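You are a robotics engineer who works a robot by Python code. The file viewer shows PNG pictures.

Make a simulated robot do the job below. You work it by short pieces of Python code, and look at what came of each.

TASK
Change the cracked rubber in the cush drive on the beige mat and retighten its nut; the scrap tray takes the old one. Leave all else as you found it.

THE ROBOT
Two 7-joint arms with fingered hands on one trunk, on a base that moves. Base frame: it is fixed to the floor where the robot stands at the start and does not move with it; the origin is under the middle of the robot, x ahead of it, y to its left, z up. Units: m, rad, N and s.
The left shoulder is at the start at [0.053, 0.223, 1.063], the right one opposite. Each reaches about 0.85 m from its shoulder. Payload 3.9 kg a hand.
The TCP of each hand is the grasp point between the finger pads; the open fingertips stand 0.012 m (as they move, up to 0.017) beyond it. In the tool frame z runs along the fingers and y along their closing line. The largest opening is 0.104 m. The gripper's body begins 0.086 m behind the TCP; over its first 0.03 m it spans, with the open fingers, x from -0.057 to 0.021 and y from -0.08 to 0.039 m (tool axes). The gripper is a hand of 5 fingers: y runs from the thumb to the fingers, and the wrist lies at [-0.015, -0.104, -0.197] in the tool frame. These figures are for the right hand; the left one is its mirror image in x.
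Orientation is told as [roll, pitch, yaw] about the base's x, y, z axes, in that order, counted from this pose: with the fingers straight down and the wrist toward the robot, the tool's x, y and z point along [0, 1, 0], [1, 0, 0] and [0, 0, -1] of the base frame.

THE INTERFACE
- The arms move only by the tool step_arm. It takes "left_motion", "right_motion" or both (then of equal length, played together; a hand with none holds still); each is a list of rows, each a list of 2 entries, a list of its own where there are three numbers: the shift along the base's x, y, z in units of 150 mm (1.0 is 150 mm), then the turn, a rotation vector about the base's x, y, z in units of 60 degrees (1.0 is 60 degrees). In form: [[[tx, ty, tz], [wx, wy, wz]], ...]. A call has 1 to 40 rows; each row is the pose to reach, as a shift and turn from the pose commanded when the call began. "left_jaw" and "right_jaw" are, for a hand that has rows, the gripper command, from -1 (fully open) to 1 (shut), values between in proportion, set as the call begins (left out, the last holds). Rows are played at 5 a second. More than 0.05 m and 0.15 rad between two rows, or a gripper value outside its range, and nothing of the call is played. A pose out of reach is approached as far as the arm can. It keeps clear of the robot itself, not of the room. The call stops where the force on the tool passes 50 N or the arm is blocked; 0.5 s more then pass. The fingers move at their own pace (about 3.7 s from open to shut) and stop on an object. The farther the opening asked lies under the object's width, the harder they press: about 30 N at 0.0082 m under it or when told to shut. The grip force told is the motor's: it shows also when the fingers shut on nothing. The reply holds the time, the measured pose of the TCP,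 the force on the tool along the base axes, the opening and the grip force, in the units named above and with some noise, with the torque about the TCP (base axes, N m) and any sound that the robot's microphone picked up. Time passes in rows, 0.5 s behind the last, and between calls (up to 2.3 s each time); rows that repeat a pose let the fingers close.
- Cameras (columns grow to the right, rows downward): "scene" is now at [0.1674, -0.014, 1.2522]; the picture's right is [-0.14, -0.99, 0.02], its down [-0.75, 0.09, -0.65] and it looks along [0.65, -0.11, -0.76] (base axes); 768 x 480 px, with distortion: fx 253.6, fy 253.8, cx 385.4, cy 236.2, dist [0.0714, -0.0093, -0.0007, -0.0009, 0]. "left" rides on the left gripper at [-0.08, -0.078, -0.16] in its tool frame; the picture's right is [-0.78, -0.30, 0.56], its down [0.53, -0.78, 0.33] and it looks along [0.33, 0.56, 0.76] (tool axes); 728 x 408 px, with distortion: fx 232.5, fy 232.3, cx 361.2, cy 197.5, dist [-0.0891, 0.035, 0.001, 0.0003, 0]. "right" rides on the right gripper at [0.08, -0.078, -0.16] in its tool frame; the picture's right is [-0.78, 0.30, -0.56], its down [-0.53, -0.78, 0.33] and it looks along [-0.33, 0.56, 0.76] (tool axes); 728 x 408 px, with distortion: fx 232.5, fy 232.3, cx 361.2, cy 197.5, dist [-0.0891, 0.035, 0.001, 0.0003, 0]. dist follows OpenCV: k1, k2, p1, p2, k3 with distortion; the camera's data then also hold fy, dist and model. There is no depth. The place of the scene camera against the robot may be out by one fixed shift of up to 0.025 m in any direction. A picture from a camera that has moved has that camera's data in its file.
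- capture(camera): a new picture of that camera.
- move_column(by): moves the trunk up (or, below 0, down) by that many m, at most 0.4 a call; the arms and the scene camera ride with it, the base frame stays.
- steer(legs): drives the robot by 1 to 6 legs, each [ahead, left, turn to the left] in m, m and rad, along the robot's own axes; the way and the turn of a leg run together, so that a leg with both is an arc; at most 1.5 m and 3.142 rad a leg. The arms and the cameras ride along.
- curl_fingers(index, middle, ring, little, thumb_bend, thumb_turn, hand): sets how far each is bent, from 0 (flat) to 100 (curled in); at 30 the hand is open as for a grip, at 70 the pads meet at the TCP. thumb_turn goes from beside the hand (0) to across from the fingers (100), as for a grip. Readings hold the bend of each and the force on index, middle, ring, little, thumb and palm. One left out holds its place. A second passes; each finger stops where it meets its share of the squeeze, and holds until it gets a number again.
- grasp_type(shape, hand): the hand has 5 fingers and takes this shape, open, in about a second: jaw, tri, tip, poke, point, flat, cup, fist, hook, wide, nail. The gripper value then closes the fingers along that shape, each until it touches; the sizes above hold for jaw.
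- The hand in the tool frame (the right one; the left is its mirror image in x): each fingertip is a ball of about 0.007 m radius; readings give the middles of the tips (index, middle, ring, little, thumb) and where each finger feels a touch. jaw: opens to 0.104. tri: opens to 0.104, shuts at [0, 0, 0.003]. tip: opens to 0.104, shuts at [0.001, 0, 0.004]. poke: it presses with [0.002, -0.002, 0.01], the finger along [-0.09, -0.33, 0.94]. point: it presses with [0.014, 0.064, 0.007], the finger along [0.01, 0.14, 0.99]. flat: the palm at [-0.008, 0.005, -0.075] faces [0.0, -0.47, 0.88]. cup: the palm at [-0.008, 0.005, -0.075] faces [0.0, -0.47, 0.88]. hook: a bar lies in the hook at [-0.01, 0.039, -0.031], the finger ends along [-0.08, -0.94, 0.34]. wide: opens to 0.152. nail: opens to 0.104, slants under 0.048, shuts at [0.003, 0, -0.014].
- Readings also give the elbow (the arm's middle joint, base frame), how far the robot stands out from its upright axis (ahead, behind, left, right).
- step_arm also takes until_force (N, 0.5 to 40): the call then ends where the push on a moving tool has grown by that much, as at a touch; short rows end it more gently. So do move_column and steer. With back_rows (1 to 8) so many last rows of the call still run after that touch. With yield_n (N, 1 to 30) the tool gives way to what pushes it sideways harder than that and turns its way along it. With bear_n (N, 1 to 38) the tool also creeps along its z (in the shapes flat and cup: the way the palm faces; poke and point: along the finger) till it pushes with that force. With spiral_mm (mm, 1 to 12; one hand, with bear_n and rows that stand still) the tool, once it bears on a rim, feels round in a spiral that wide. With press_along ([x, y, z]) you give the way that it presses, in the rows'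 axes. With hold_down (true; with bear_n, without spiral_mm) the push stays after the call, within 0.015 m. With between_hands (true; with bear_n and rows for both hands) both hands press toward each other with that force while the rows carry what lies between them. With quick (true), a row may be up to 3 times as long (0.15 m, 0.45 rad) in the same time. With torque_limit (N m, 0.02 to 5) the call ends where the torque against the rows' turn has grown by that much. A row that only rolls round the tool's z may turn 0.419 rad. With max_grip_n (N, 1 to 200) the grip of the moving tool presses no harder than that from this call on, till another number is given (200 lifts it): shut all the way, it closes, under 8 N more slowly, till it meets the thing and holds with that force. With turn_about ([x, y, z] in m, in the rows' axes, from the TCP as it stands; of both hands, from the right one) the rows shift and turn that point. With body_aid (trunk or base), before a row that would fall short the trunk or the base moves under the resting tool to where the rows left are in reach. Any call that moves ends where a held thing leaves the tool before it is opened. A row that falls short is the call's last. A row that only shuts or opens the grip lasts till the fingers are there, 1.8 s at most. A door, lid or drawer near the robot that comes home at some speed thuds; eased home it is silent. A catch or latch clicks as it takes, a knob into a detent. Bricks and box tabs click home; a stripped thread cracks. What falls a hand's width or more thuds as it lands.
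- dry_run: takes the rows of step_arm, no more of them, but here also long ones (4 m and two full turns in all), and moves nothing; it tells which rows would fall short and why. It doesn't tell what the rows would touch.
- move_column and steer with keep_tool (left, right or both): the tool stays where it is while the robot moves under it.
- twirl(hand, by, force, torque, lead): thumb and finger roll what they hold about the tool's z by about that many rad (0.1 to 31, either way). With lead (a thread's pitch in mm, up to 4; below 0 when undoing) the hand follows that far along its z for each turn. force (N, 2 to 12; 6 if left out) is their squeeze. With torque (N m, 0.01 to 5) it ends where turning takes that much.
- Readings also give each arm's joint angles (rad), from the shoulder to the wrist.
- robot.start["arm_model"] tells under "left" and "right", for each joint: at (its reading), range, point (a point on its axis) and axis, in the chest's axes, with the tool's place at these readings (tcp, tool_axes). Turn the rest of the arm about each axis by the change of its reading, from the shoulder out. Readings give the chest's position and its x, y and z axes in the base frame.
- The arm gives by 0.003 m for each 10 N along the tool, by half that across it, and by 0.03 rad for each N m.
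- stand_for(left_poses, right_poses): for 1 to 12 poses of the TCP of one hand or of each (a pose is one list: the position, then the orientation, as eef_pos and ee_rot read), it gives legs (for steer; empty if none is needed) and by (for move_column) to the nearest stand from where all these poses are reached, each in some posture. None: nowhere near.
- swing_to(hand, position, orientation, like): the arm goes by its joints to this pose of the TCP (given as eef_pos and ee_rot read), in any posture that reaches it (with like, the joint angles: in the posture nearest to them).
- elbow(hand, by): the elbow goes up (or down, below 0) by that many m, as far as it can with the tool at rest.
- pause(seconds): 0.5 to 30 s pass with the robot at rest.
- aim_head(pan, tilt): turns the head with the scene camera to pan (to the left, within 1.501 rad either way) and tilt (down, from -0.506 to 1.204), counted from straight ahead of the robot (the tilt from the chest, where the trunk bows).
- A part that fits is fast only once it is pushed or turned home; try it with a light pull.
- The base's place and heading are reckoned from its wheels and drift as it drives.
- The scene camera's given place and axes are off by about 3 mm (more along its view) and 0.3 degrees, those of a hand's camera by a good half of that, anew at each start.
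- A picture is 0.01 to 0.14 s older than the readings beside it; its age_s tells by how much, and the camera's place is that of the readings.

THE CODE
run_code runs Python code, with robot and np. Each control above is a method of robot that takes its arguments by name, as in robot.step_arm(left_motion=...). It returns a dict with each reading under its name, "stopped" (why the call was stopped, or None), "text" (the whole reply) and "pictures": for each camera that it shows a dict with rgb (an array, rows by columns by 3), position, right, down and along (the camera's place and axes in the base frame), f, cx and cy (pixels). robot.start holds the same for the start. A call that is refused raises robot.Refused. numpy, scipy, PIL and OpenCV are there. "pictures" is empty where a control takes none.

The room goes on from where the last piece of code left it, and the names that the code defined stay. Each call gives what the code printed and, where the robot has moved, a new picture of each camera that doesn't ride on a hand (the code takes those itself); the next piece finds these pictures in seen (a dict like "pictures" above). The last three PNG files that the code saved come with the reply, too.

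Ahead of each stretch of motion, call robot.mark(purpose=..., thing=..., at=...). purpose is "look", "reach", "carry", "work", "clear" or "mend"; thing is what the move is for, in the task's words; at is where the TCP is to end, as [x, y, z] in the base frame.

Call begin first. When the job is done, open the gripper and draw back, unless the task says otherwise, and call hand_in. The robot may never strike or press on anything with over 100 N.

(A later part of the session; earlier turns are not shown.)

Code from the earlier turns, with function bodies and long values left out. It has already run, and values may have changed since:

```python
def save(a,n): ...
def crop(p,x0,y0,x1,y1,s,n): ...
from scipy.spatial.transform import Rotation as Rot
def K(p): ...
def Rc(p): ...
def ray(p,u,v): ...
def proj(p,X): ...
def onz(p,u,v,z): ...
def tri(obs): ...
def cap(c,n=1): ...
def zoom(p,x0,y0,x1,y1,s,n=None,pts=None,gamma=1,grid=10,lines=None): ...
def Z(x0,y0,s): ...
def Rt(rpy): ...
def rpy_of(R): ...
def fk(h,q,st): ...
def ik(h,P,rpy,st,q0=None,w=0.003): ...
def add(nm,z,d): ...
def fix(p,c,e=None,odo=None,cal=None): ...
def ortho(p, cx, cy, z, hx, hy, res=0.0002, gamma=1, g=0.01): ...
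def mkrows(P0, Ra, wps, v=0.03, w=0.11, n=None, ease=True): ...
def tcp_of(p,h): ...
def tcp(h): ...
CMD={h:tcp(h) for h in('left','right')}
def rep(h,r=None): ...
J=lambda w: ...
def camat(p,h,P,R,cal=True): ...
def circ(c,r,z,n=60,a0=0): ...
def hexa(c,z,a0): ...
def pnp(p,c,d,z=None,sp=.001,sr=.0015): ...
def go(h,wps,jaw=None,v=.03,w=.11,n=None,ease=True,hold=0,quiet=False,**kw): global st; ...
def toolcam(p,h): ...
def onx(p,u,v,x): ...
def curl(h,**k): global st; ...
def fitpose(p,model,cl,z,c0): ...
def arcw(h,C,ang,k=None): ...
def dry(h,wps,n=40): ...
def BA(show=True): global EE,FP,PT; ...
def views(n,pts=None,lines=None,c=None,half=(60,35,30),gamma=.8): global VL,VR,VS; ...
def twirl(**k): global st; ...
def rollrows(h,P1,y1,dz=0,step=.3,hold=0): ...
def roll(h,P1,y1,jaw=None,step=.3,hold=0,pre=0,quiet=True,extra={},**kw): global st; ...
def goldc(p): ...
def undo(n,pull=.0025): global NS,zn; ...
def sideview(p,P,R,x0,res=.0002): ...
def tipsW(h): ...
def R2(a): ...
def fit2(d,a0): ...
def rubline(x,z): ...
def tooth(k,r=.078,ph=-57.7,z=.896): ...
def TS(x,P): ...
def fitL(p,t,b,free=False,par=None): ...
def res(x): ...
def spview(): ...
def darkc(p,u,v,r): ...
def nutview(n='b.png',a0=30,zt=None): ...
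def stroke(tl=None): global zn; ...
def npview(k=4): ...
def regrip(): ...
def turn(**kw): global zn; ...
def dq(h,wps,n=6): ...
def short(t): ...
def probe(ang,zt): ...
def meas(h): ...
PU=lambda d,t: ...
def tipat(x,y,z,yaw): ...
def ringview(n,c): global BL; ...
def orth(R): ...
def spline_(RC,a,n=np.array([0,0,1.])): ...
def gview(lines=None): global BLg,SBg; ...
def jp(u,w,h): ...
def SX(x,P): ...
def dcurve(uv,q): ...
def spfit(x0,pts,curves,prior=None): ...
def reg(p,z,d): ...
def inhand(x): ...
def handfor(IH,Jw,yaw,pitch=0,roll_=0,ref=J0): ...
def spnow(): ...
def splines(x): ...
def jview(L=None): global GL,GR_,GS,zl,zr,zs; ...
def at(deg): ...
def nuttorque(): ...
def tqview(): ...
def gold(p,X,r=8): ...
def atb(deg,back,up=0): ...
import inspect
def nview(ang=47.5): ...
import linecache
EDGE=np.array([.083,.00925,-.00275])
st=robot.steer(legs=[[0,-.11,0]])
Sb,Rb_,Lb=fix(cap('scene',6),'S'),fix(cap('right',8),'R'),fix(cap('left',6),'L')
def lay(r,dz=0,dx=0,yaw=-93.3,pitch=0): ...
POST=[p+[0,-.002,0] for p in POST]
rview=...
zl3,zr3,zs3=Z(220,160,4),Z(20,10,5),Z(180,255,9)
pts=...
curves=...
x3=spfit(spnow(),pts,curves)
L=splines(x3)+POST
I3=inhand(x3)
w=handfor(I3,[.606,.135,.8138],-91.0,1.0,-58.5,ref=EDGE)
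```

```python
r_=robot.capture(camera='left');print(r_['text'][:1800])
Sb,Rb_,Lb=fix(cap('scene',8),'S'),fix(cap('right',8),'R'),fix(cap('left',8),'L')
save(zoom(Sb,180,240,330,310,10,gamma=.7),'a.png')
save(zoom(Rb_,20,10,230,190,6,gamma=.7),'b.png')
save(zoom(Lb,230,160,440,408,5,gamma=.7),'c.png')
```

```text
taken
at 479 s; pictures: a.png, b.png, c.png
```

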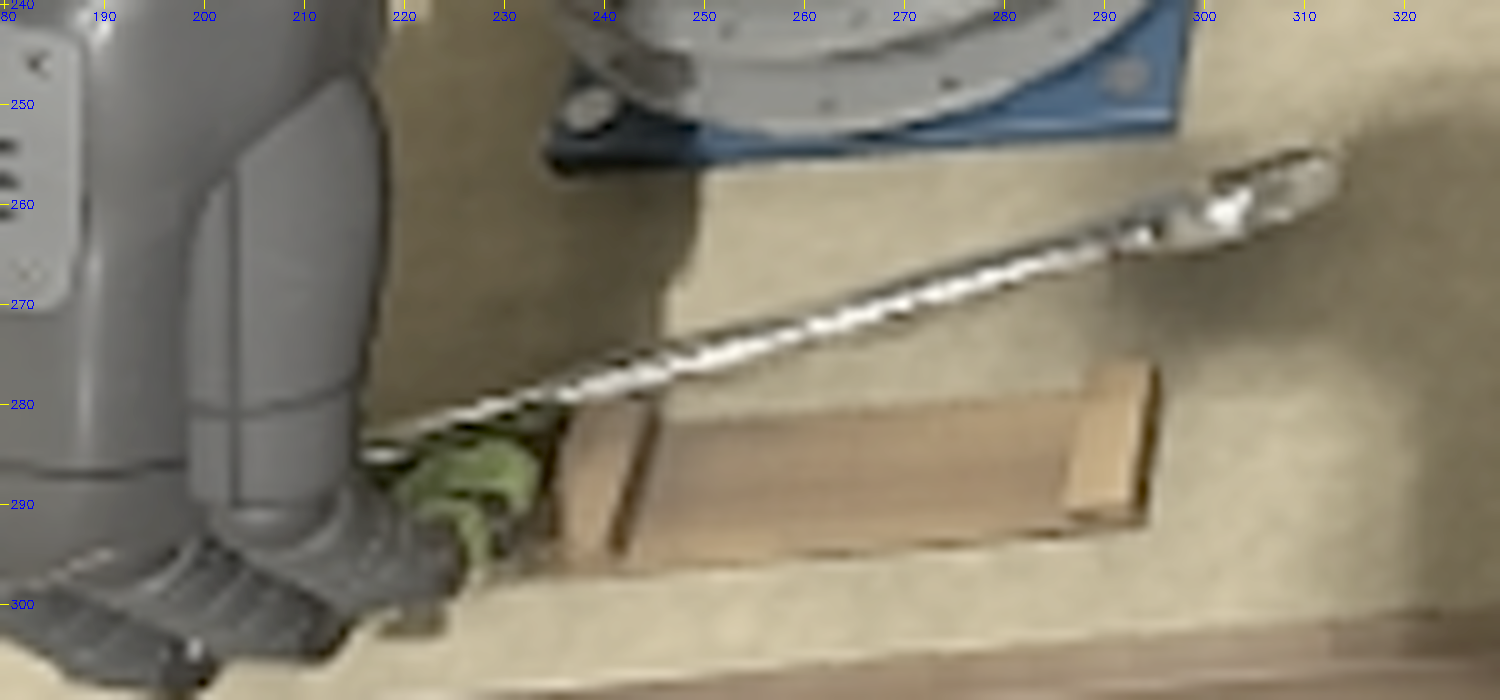

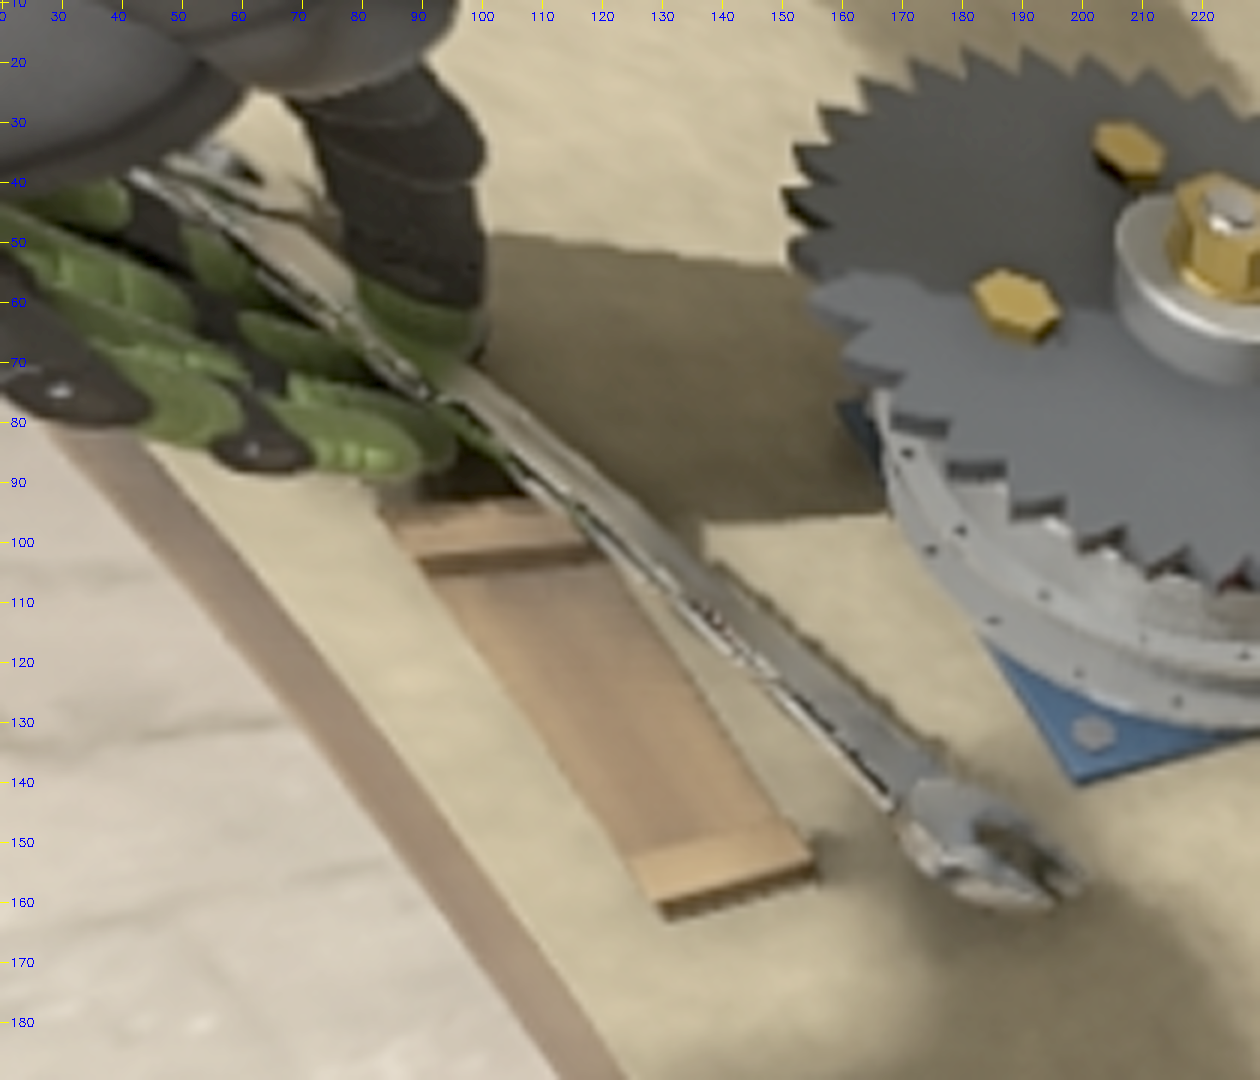

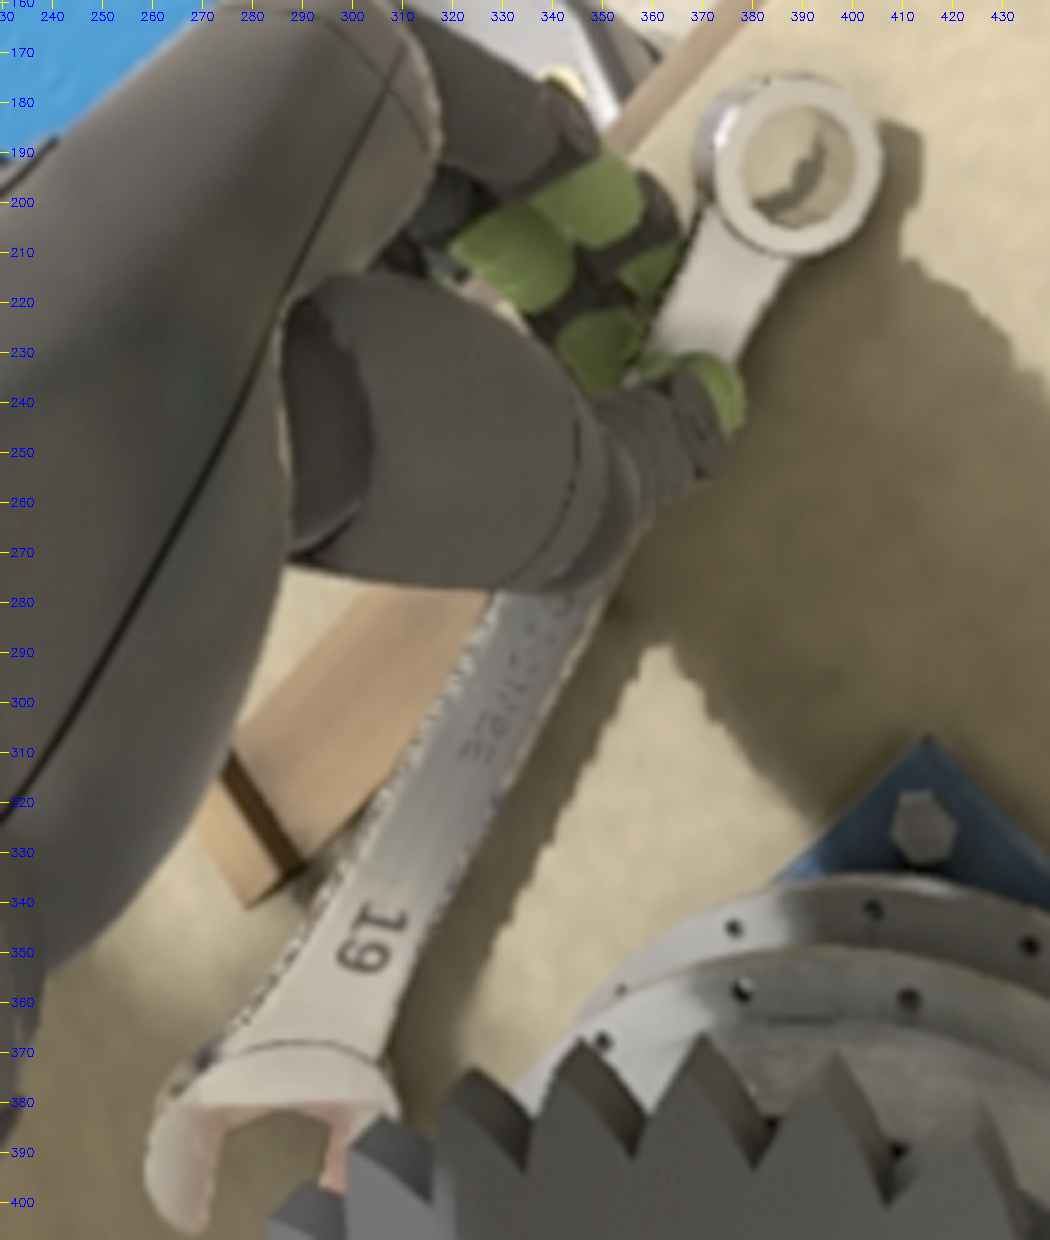

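```python
zl4,zr4,zs4=Z(230,160,5),Z(20,10,6),Z(180,240,10)
pts=[(Lb,zl4,dict(nt=(192,1232),V=(282,1102),fs=(335,1112),ns=(215,1125),**{'19':(372,938)}),.7),
     (Rb_,zr4,dict(ft=(1080,880),nt=(1052,897),fs=(1012,825),**{'19':(835,715)}),.7),
     (Sb,zs4,dict(nt=(1335,157),nb=(1335,187)),1.2)]
curves=[(Lb,zl4,'rt',[(805,78),(855,98),(881,150),(868,212),(830,247),(785,255),(738,228),(716,175),(728,120),(760,90)],1.),
        (Lb,zl4,'rb',[(745,80),(712,105),(696,145),(700,185)],1.),(Sb,zs4,'fe',[(500,393),(800,297),(1080,215)],1.),(Rb_,zr4,'fe',[(330,240),(480,372),(680,540),(890,725)],1.),(Rb_,zr4,'ne',[(260,245),(500,445),(700,605),(880,770)],1.)]
x4=spfit(x3,pts,curves)
print('far lower edge',SX(x4,[[.04,.00925,-.00275],[.083,.00925,-.00275],[.17,.0095,-.00275],[.2,.0205,-.0033]]))
print('near lower edge',SX(x4,[[.04,-.00925,-.00275],[.083,-.00925,-.00275],[.17,-.0095,-.00275]]))
L=splines(x4)+POST
save(zoom(Rb_,20,10,230,190,6,gamma=.7,lines=L),'b.png')
I4=inhand(x4);print((np.array(st['left_fingertips'])-I4[0])@I4[1]);print(tipsW('left'))
print(st['text'])
```

```text
ring [0.599  0.2173 0.8167] jaw [0.6418 0.021  0.8201] ypr [-77.6859  -0.9583 -44.2319] off [-0.9541 -0.0801] res [-0.2 -0.  -0.5 -0.  -1.   1.5  0.   1.1  1.7 -0.4  0.5  0.5 -0.2  0.9 -0.7  0.3  2.1 -0.4  0.6  0.1  1.7  0.4 -1.2 -1.7 -1.2 -0.5 -0.3 -0.1 -0.2  0.3  0.6
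 -0.3 -0.9 -0.2 -0.2 -0.5  0.8 -0.3 -0.5 -1.3 -0.4 -0.3  0.1 -0.5  0.3 -0.5 -0.3 -0.3 -0. ]
far lower edge [[0.6121 0.1791 0.809 ]
 [0.6213 0.1371 0.8097]
 [0.64   0.0522 0.811 ]
 [0.6538 0.0243 0.8034]]
near lower edge [[0.5991 0.1765 0.8219]
 [0.6083 0.1345 0.8226]
 [0.6267 0.0495 0.8242]]
[[ 0.0286 -0.0028 -0.0102]
 [ 0.0477 -0.004  -0.0114]
 [ 0.0641 -0.0104 -0.0116]
 [ 0.0754 -0.0276 -0.008 ]
 [ 0.042   0.0011  0.0078]]
[[0.5962 0.1874 0.8119]
 [0.5986 0.1683 0.8121]
 [0.5975 0.1513 0.8167]
 [0.5902 0.1385 0.8315]
 [0.6139 0.1777 0.8222]]
time_s: 479.4
left_eef_pos: [0.6127, 0.1734, 0.8227]
left_ee_rot: [-0.119, 0.293, 2.769]
left_force: [3.5, -0.2, 3.1]
left_mean force: [0.81, -0.19, 0.7]
left_moment: [-0.01, -0.01, 0.05]
left_width: 0.008
left_gripper_force: 4.6
left_shape: fingers
left_bend: [58.0, 65.0, 70.0, 72.0, 74.0, 100.0]
left_finger forces: [2.0, 0.4, 0.0, 0.0, 6.5, 0.0]
left_fingertips: [[-0.0056, 0.0221, 0.0052], [0.0114, 0.0132, 0.0056], [0.0272, 0.007, 0.0008], [0.0399, 0.0047, -0.0156], [-0.0036, -0.0001, 0.0008]]
left_touch: [[-0.0091, 0.0206, -0.0016], [0.0076, 0.008, 0.0021], -, -, [0.0012, 0.0029, 0.0051]]
left_joint angles: [-0.956, 2.506, 0.883, 1.836, -1.161, 1.452, 0.653]
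left_elbow: [0.475, 0.3417, 1.1711]
right_eef_pos: [0.6566, -0.1968, 1.0309]
right_ee_rot: [-0.004, 0.002, 0.445]
right_force: [0.3, 0.3, -0.3]
right_mean force: [-0.11, 0.1, -0.08]
right_moment: [0.02, -0.02, 0.01]
right_width: 0.0002
right_gripper_force: 0.1
right_shape: poke
right_bend: [71.0, 93.0, 95.0, 96.0, 100.0, 100.0]
right_finger forces: [0.1, 0.0, 0.1, 0.0, 0.0, 0.0]
right_fingertips: [[0.0018, 0.0016, 0.003], [-0.0085, -0.0048, -0.0468], [-0.0249, -0.0063, -0.0554], [-0.0375, -0.0088, -0.0617], [0.0062, -0.0032, -0.041]]
right_joint angles: [1.674, 0.721, -0.916, 1.965, 1.319, -1.681, 0.682]
right_elbow: [0.4781, -0.4885, 1.0556]
trunk travel left (down, up): [-0.183, 0.208]
robot x, y, heading: [0.1689, -0.0632, -0.006]
stands out: [0.538, 0.42, 0.483, 0.505]
chest position: [0.1881, -0.0616, 1.0654]
chest axes: [[0.9877, -0.0014, -0.1563], [0.0015, 1.0, 0.0004], [0.1563, -0.0006, 0.9877]]
head pan, tilt: [-0.147, 0.705]
at 479 s; pictures: b.png
```

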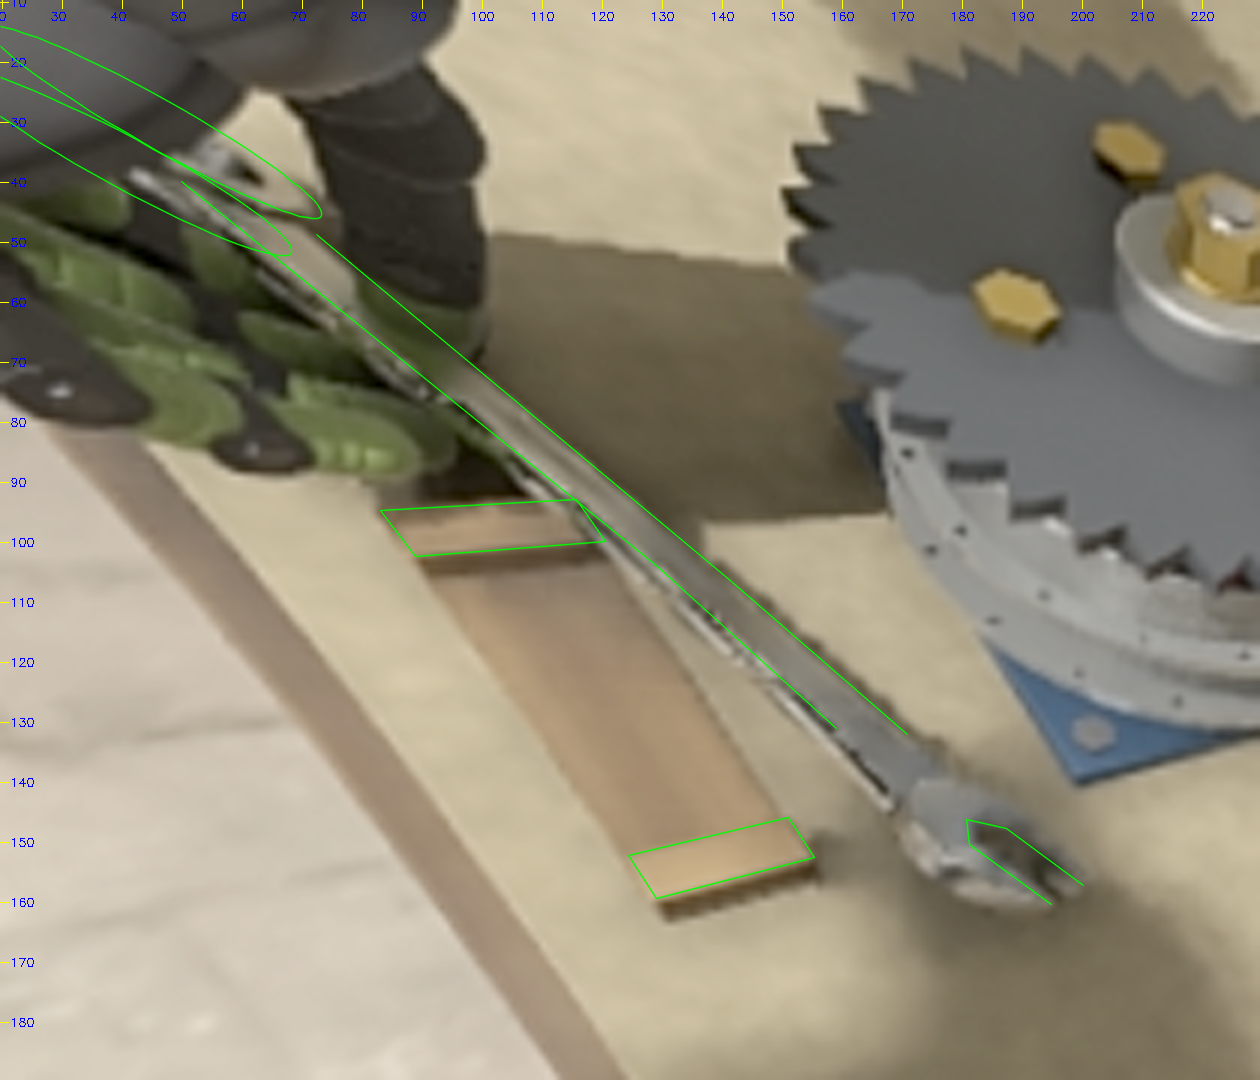

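```python
R4=Rot.from_rotvec(x4[3:6]).as_matrix();piv=SX(x4,[.040,0,0])[0]
Q=Rot.from_rotvec(R4[:,2]*np.radians(9)).as_matrix();P0,R0=CMD['left']
w=(piv+Q@(P0-piv)+[.0005,0,.001],rpy_of(Q@R0));print(w);t=dq('left',[w]);print(t)
print((w[0]+np.array(st['left_fingertips'])@Rt(w[1]).T-x4[:3])@R4)
if t.startswith('every'):
    robot.mark(purpose='mend',thing='spanner back onto its rest',at=[float(v) for v in w[0]])
    go('left',[w],n=5,until_force=6);print(st['left_fingertips'],st['left_bend'])
    IH2=inhand(x4);rview()
```

```text
(array([0.6119, 0.1765, 0.8222]), array([-0.2155,  0.233 ,  2.8562]))
every row is in reach
left fingertips at the last pose, as now bent (base frame): [[0.594, 0.187, 0.813], [0.599, 0.169, 0.812], [0.599, 0.151, 0.814], [0.594, 0.136, 0.826], [0.613, 0.178, 0.821]]
[[ 0.027  -0.0052 -0.0104]
 [ 0.046  -0.0033 -0.0116]
 [ 0.0633 -0.0071 -0.0119]
 [ 0.077  -0.0223 -0.0083]
 [ 0.0396  0.0008  0.0075]]
t 480.8 STOP stopped in row 5 (left hand): the held thing left the tool; the commanded pose is now the measured one
  left tcp [0.6113 0.1756 0.8208] [-0.1978  0.2381  2.8442] read [0.612, 0.1753, 0.8225] [-0.201, 0.241, 2.844] cmd [0.6115 0.1754 0.8217] [-0.1995  0.2395  2.8441]
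  F [-0.2, 0.5, 1.3] M [0.0, 0.05, 0.02] w 0.0193 g 0.0 ff [0.0, 0.0, 0.0, 0.1, 0.0, 0.1]
   left joints allow a turn about the tool's z of [0.524, -2.094]
   stopped in row 5 (left hand) the held thing left the tool; the commanded pose is now the measured one
[[-0.0051, 0.0184, 0.0057], [0.0111, 0.0117, 0.0055], [0.0272, 0.007, 0.0008], [0.0399, 0.0047, -0.0156], [-0.0006, -0.0159, 0.0045]] [61.0, 65.0, 70.0, 72.0, 68.0, 100.0]
at 481 s; pictures: scene, a.png, b.png, c.png
```

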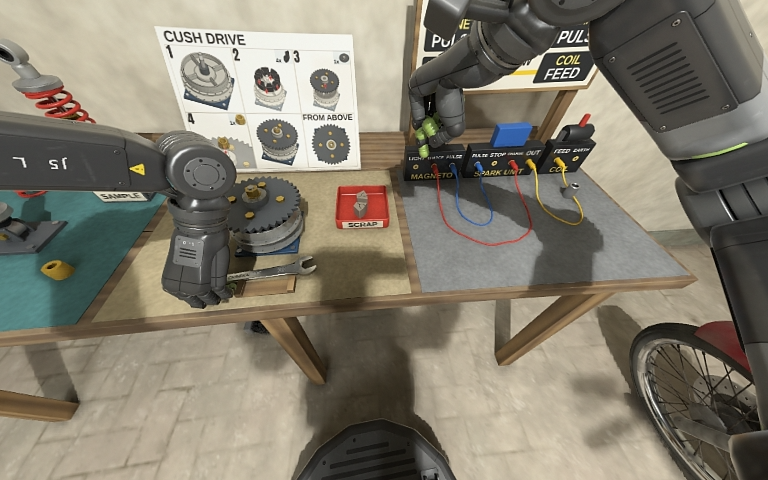

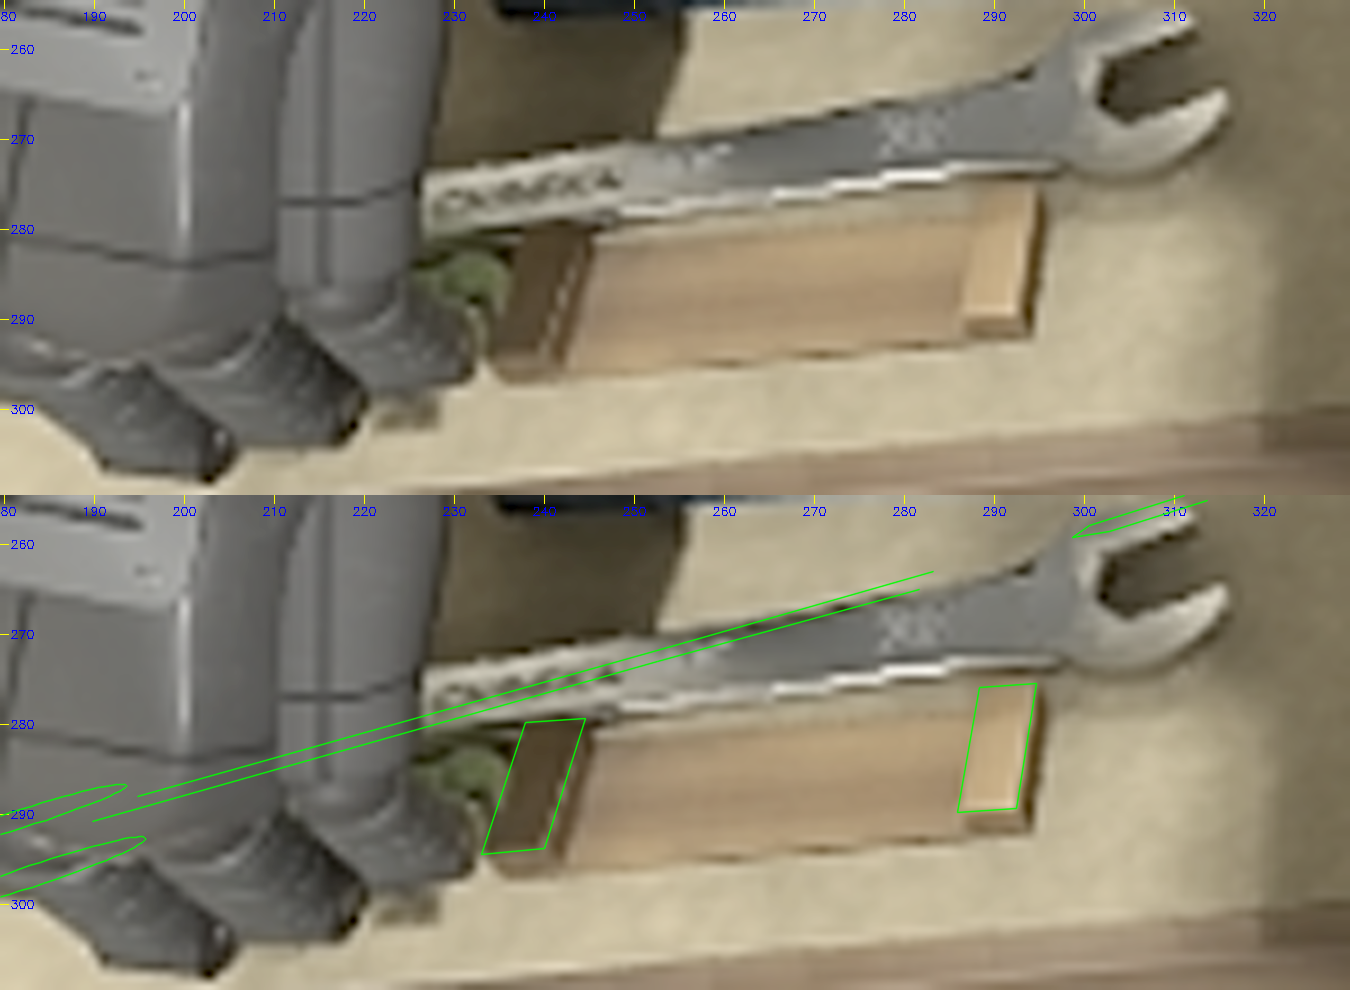

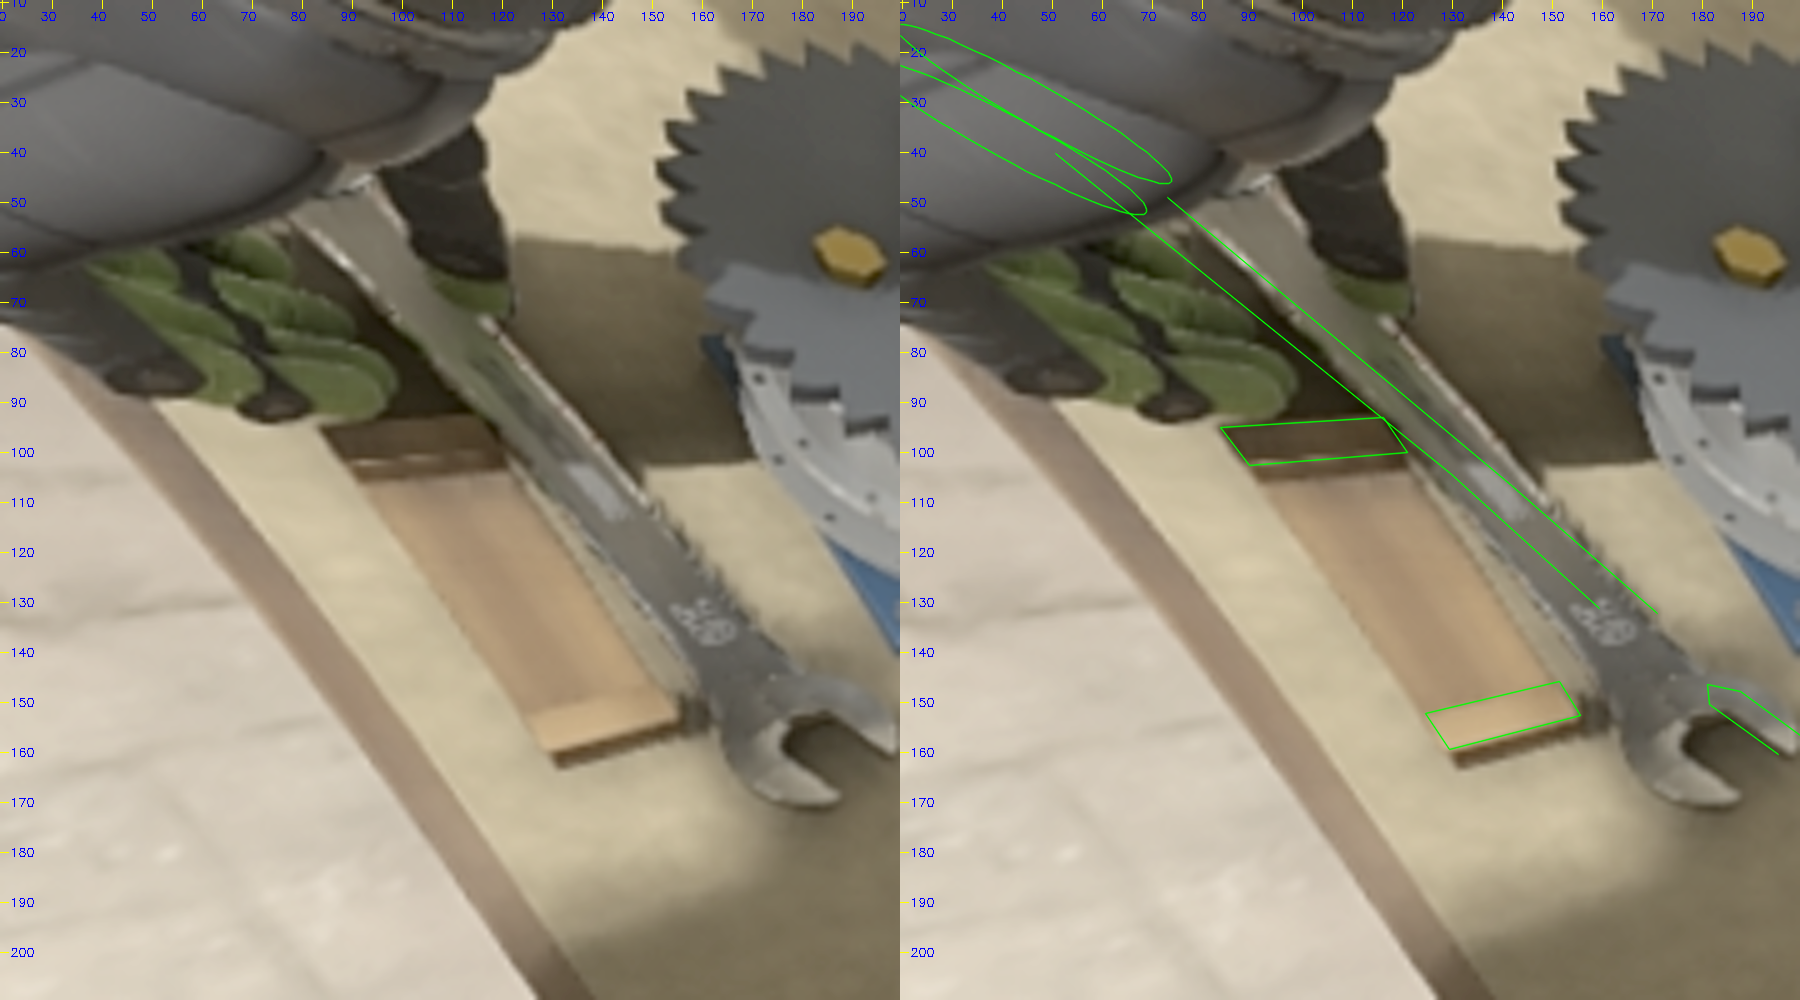

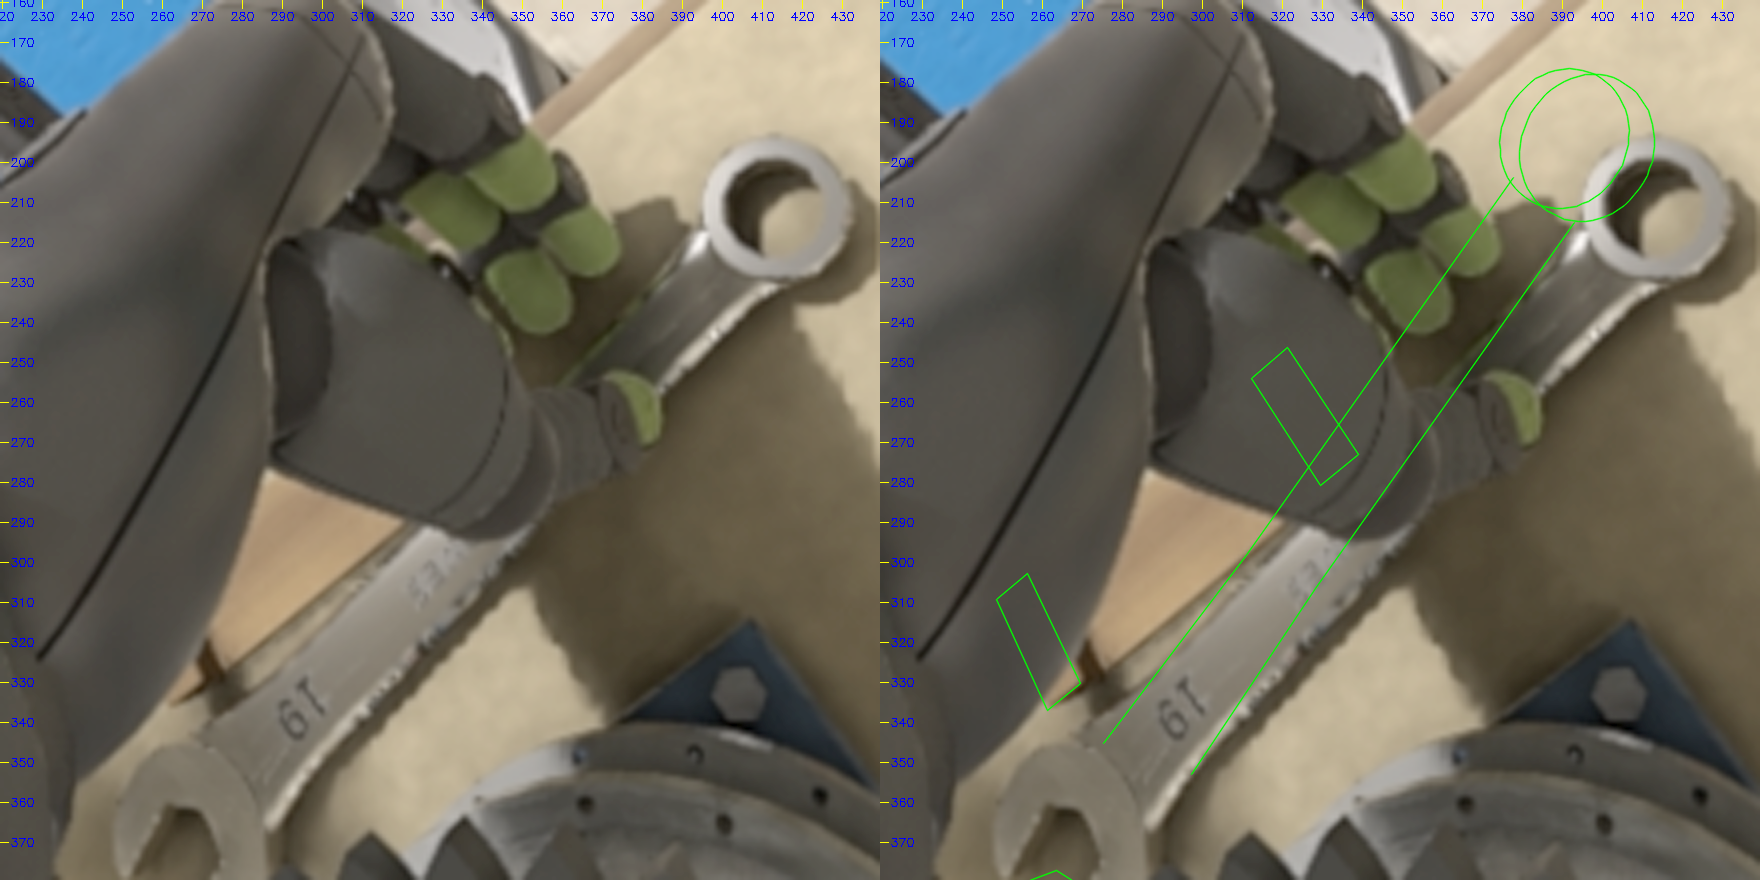

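```python
pts=[(Lb,zl3,dict(V=(168,806),**{'19':(300,710)}),.7),
     (Rb_,zr3,dict(nt=(840,795),V=(787,722),ns=(780,755),**{'19':(703,622)}),.7),
     (Sb,zs3,dict(nt=(1225,92),ft=(1193,25),**{'19':(912,133)}),1.)]
curves=[(Lb,zl3,'rt',[(775,137),(825,158),(850,205),(830,255),(785,278),(730,260),(703,210),(722,160)],1.)]
x5=spfit(x4,pts,curves)
print('ring',onz(Lb,*zl3(776,207),.814),'19',onz(Lb,*zl3(300,710),.8095),onz(Rb_,*zr3(703,622),.8095),onz(Sb,*zs3(912,133),.8095))
save(np.vstack([ortho(p,.62,.11,.8105,.05,.14,.0003,.7,.02) for p in (Lb,Rb_,Sb)]),'a.png')
q0=st['left_joint angles']
for P in([.618,.22,.845],[.618,.22,.813],[.585,.198,.835],[.603,.198,.82]):
    for y in(195,180,165,150,135):
        q,e,m=ik('left',P,[0,0,np.radians(y)],st,q0);print(P,y,q,round(e,4),round(m,3))
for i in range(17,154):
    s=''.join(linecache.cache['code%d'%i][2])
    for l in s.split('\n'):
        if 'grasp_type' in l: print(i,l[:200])
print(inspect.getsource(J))
```

```text
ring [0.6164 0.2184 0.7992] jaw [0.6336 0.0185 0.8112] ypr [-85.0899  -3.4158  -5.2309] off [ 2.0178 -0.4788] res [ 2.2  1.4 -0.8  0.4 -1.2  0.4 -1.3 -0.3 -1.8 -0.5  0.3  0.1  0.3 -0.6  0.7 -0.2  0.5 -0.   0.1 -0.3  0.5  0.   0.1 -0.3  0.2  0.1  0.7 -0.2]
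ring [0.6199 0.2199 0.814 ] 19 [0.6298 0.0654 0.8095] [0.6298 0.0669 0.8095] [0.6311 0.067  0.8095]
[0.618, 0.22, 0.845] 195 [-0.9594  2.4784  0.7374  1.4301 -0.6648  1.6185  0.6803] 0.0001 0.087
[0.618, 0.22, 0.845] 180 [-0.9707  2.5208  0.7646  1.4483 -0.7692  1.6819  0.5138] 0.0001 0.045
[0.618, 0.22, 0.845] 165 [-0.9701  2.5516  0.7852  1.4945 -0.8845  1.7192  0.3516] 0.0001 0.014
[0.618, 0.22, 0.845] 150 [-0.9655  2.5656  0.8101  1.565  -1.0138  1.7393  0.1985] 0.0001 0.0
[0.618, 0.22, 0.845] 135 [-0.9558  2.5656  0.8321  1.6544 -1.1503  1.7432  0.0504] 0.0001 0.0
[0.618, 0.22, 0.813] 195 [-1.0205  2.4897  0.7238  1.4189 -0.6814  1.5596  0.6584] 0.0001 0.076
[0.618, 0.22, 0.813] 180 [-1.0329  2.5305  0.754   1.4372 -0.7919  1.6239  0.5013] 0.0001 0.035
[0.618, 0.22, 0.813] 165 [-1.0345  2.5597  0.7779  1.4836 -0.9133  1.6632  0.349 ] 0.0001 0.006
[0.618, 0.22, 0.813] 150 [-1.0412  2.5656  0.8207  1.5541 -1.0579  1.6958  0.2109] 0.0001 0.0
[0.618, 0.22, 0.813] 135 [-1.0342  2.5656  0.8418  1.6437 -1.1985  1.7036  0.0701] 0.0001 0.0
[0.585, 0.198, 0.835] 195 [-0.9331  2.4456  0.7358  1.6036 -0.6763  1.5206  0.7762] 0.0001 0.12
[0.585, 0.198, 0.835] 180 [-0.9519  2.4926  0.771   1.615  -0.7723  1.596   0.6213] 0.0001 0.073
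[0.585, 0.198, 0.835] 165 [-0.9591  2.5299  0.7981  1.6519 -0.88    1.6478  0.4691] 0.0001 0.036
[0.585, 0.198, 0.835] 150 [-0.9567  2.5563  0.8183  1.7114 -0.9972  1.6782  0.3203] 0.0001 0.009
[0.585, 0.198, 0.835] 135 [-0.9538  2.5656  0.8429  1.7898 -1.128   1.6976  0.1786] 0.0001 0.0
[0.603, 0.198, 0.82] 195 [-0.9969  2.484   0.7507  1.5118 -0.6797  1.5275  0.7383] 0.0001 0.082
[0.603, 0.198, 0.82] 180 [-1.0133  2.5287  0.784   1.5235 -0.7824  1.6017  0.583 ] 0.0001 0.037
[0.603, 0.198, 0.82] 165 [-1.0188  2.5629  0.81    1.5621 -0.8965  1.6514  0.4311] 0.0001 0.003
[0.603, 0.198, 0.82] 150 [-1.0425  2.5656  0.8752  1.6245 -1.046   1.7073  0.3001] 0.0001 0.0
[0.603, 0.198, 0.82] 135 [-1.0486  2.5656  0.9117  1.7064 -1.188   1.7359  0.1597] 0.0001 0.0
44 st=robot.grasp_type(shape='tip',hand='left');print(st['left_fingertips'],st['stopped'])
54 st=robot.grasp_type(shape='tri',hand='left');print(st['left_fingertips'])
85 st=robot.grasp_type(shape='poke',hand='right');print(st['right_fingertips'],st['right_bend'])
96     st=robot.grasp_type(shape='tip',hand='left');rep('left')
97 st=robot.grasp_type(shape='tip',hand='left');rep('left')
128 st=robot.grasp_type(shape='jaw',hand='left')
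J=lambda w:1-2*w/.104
at 481 s; pictures: a.png
```

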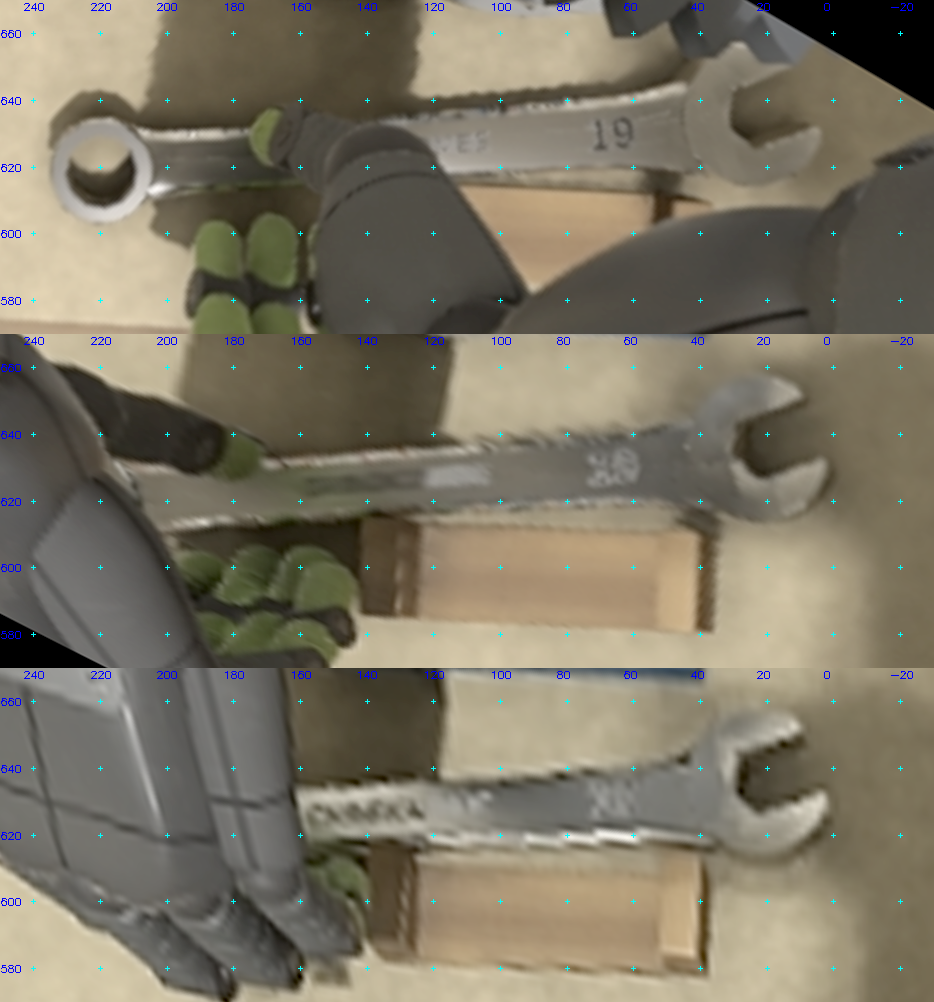

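```python
RG=np.array([.6195,.220,.8085]);YG=np.radians(184)
robot.mark(purpose='mend',thing='spanner, by its ring, back onto its rest',at=[.6195,.222,.819])
P0,R0=CMD['left']
go('left',[(P0+[-.003,.004,.018],rpy_of(R0)),([.6195,.222,.845],[0,0,YG])],v=.018,w=.09)
st=robot.grasp_type(shape='tri',hand='left')
go('left',[([.6195,.222,.834],[0,0,YG])],jaw=J(.040),n=11)
print(st['left_fingertips'],st['left_bend']);print(tipsW('left'))
def gview(z=.814):
    global Sb,Rb_,Lb
    Sb,Rb_,Lb=fix(cap('scene',6),'S'),fix(cap('right',6),'R'),fix(cap('left',6),'L')
    save(zoom(Lb,230,170,450,408,4,gamma=.7,lines=[circ(RG[:2],.0147,z)]+POST),'a.png')
    save(zoom(Rb_,0,0,230,200,5,gamma=.7,lines=[circ(RG[:2],.0147,z)]+POST),'b.png')
    save(zoom(Sb,160,240,340,315,8,gamma=.7),'c.png')
gview()
```

```text
t 483.0 STOP None
  left tcp [0.6199 0.2218 0.8441] [ 0.0005  0.0021 -3.07  ] read [0.6194, 0.2214, 0.8454] [0.0, 0.006, -3.07] cmd [0.6195 0.222  0.845 ] [ 0.      0.     -3.0718]
  F [-0.9, 0.5, -0.6] M [-0.02, 0.0, 0.03] w 0.0157 g 0.1 ff [0.0, 0.0, 0.1, 0.0, 0.1, 0.0]
   left joints allow a turn about the tool's z of [3.84, -2.618]
t 488.0 STOP None
  left tcp [0.6186 0.2234 0.8341] [ 0.0011  0.001  -3.0719] read [0.6193, 0.2232, 0.8338] [0.0, 0.004, -3.07] cmd [0.6195 0.222  0.834 ] [ 0.      0.     -3.0718]
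  F [0.3, 0.3, -0.1] M [-0.01, 0.01, -0.01] w 0.0394 g 0.0 ff [0.0, 0.1, 0.2, 0.1, 0.0, 0.0]
   left joints allow a turn about the tool's z of [3.84, -2.618]
[[-0.0086, 0.0267, 0.0035], [0.009, 0.0273, 0.0043], [0.024, -0.0079, -0.0557], [0.0355, -0.0072, -0.0622], [-0.0002, -0.0262, 0.0026]] [54.0, 55.0, 95.0, 96.0, 55.0, 100.0]
[[0.5917 0.23   0.8304]
 [0.5924 0.2124 0.8296]
 [0.6284 0.1999 0.8897]
 [0.6285 0.1884 0.8962]
 [0.6451 0.2253 0.8314]]
at 488 s; pictures: scene, a.png, b.png, c.png
```

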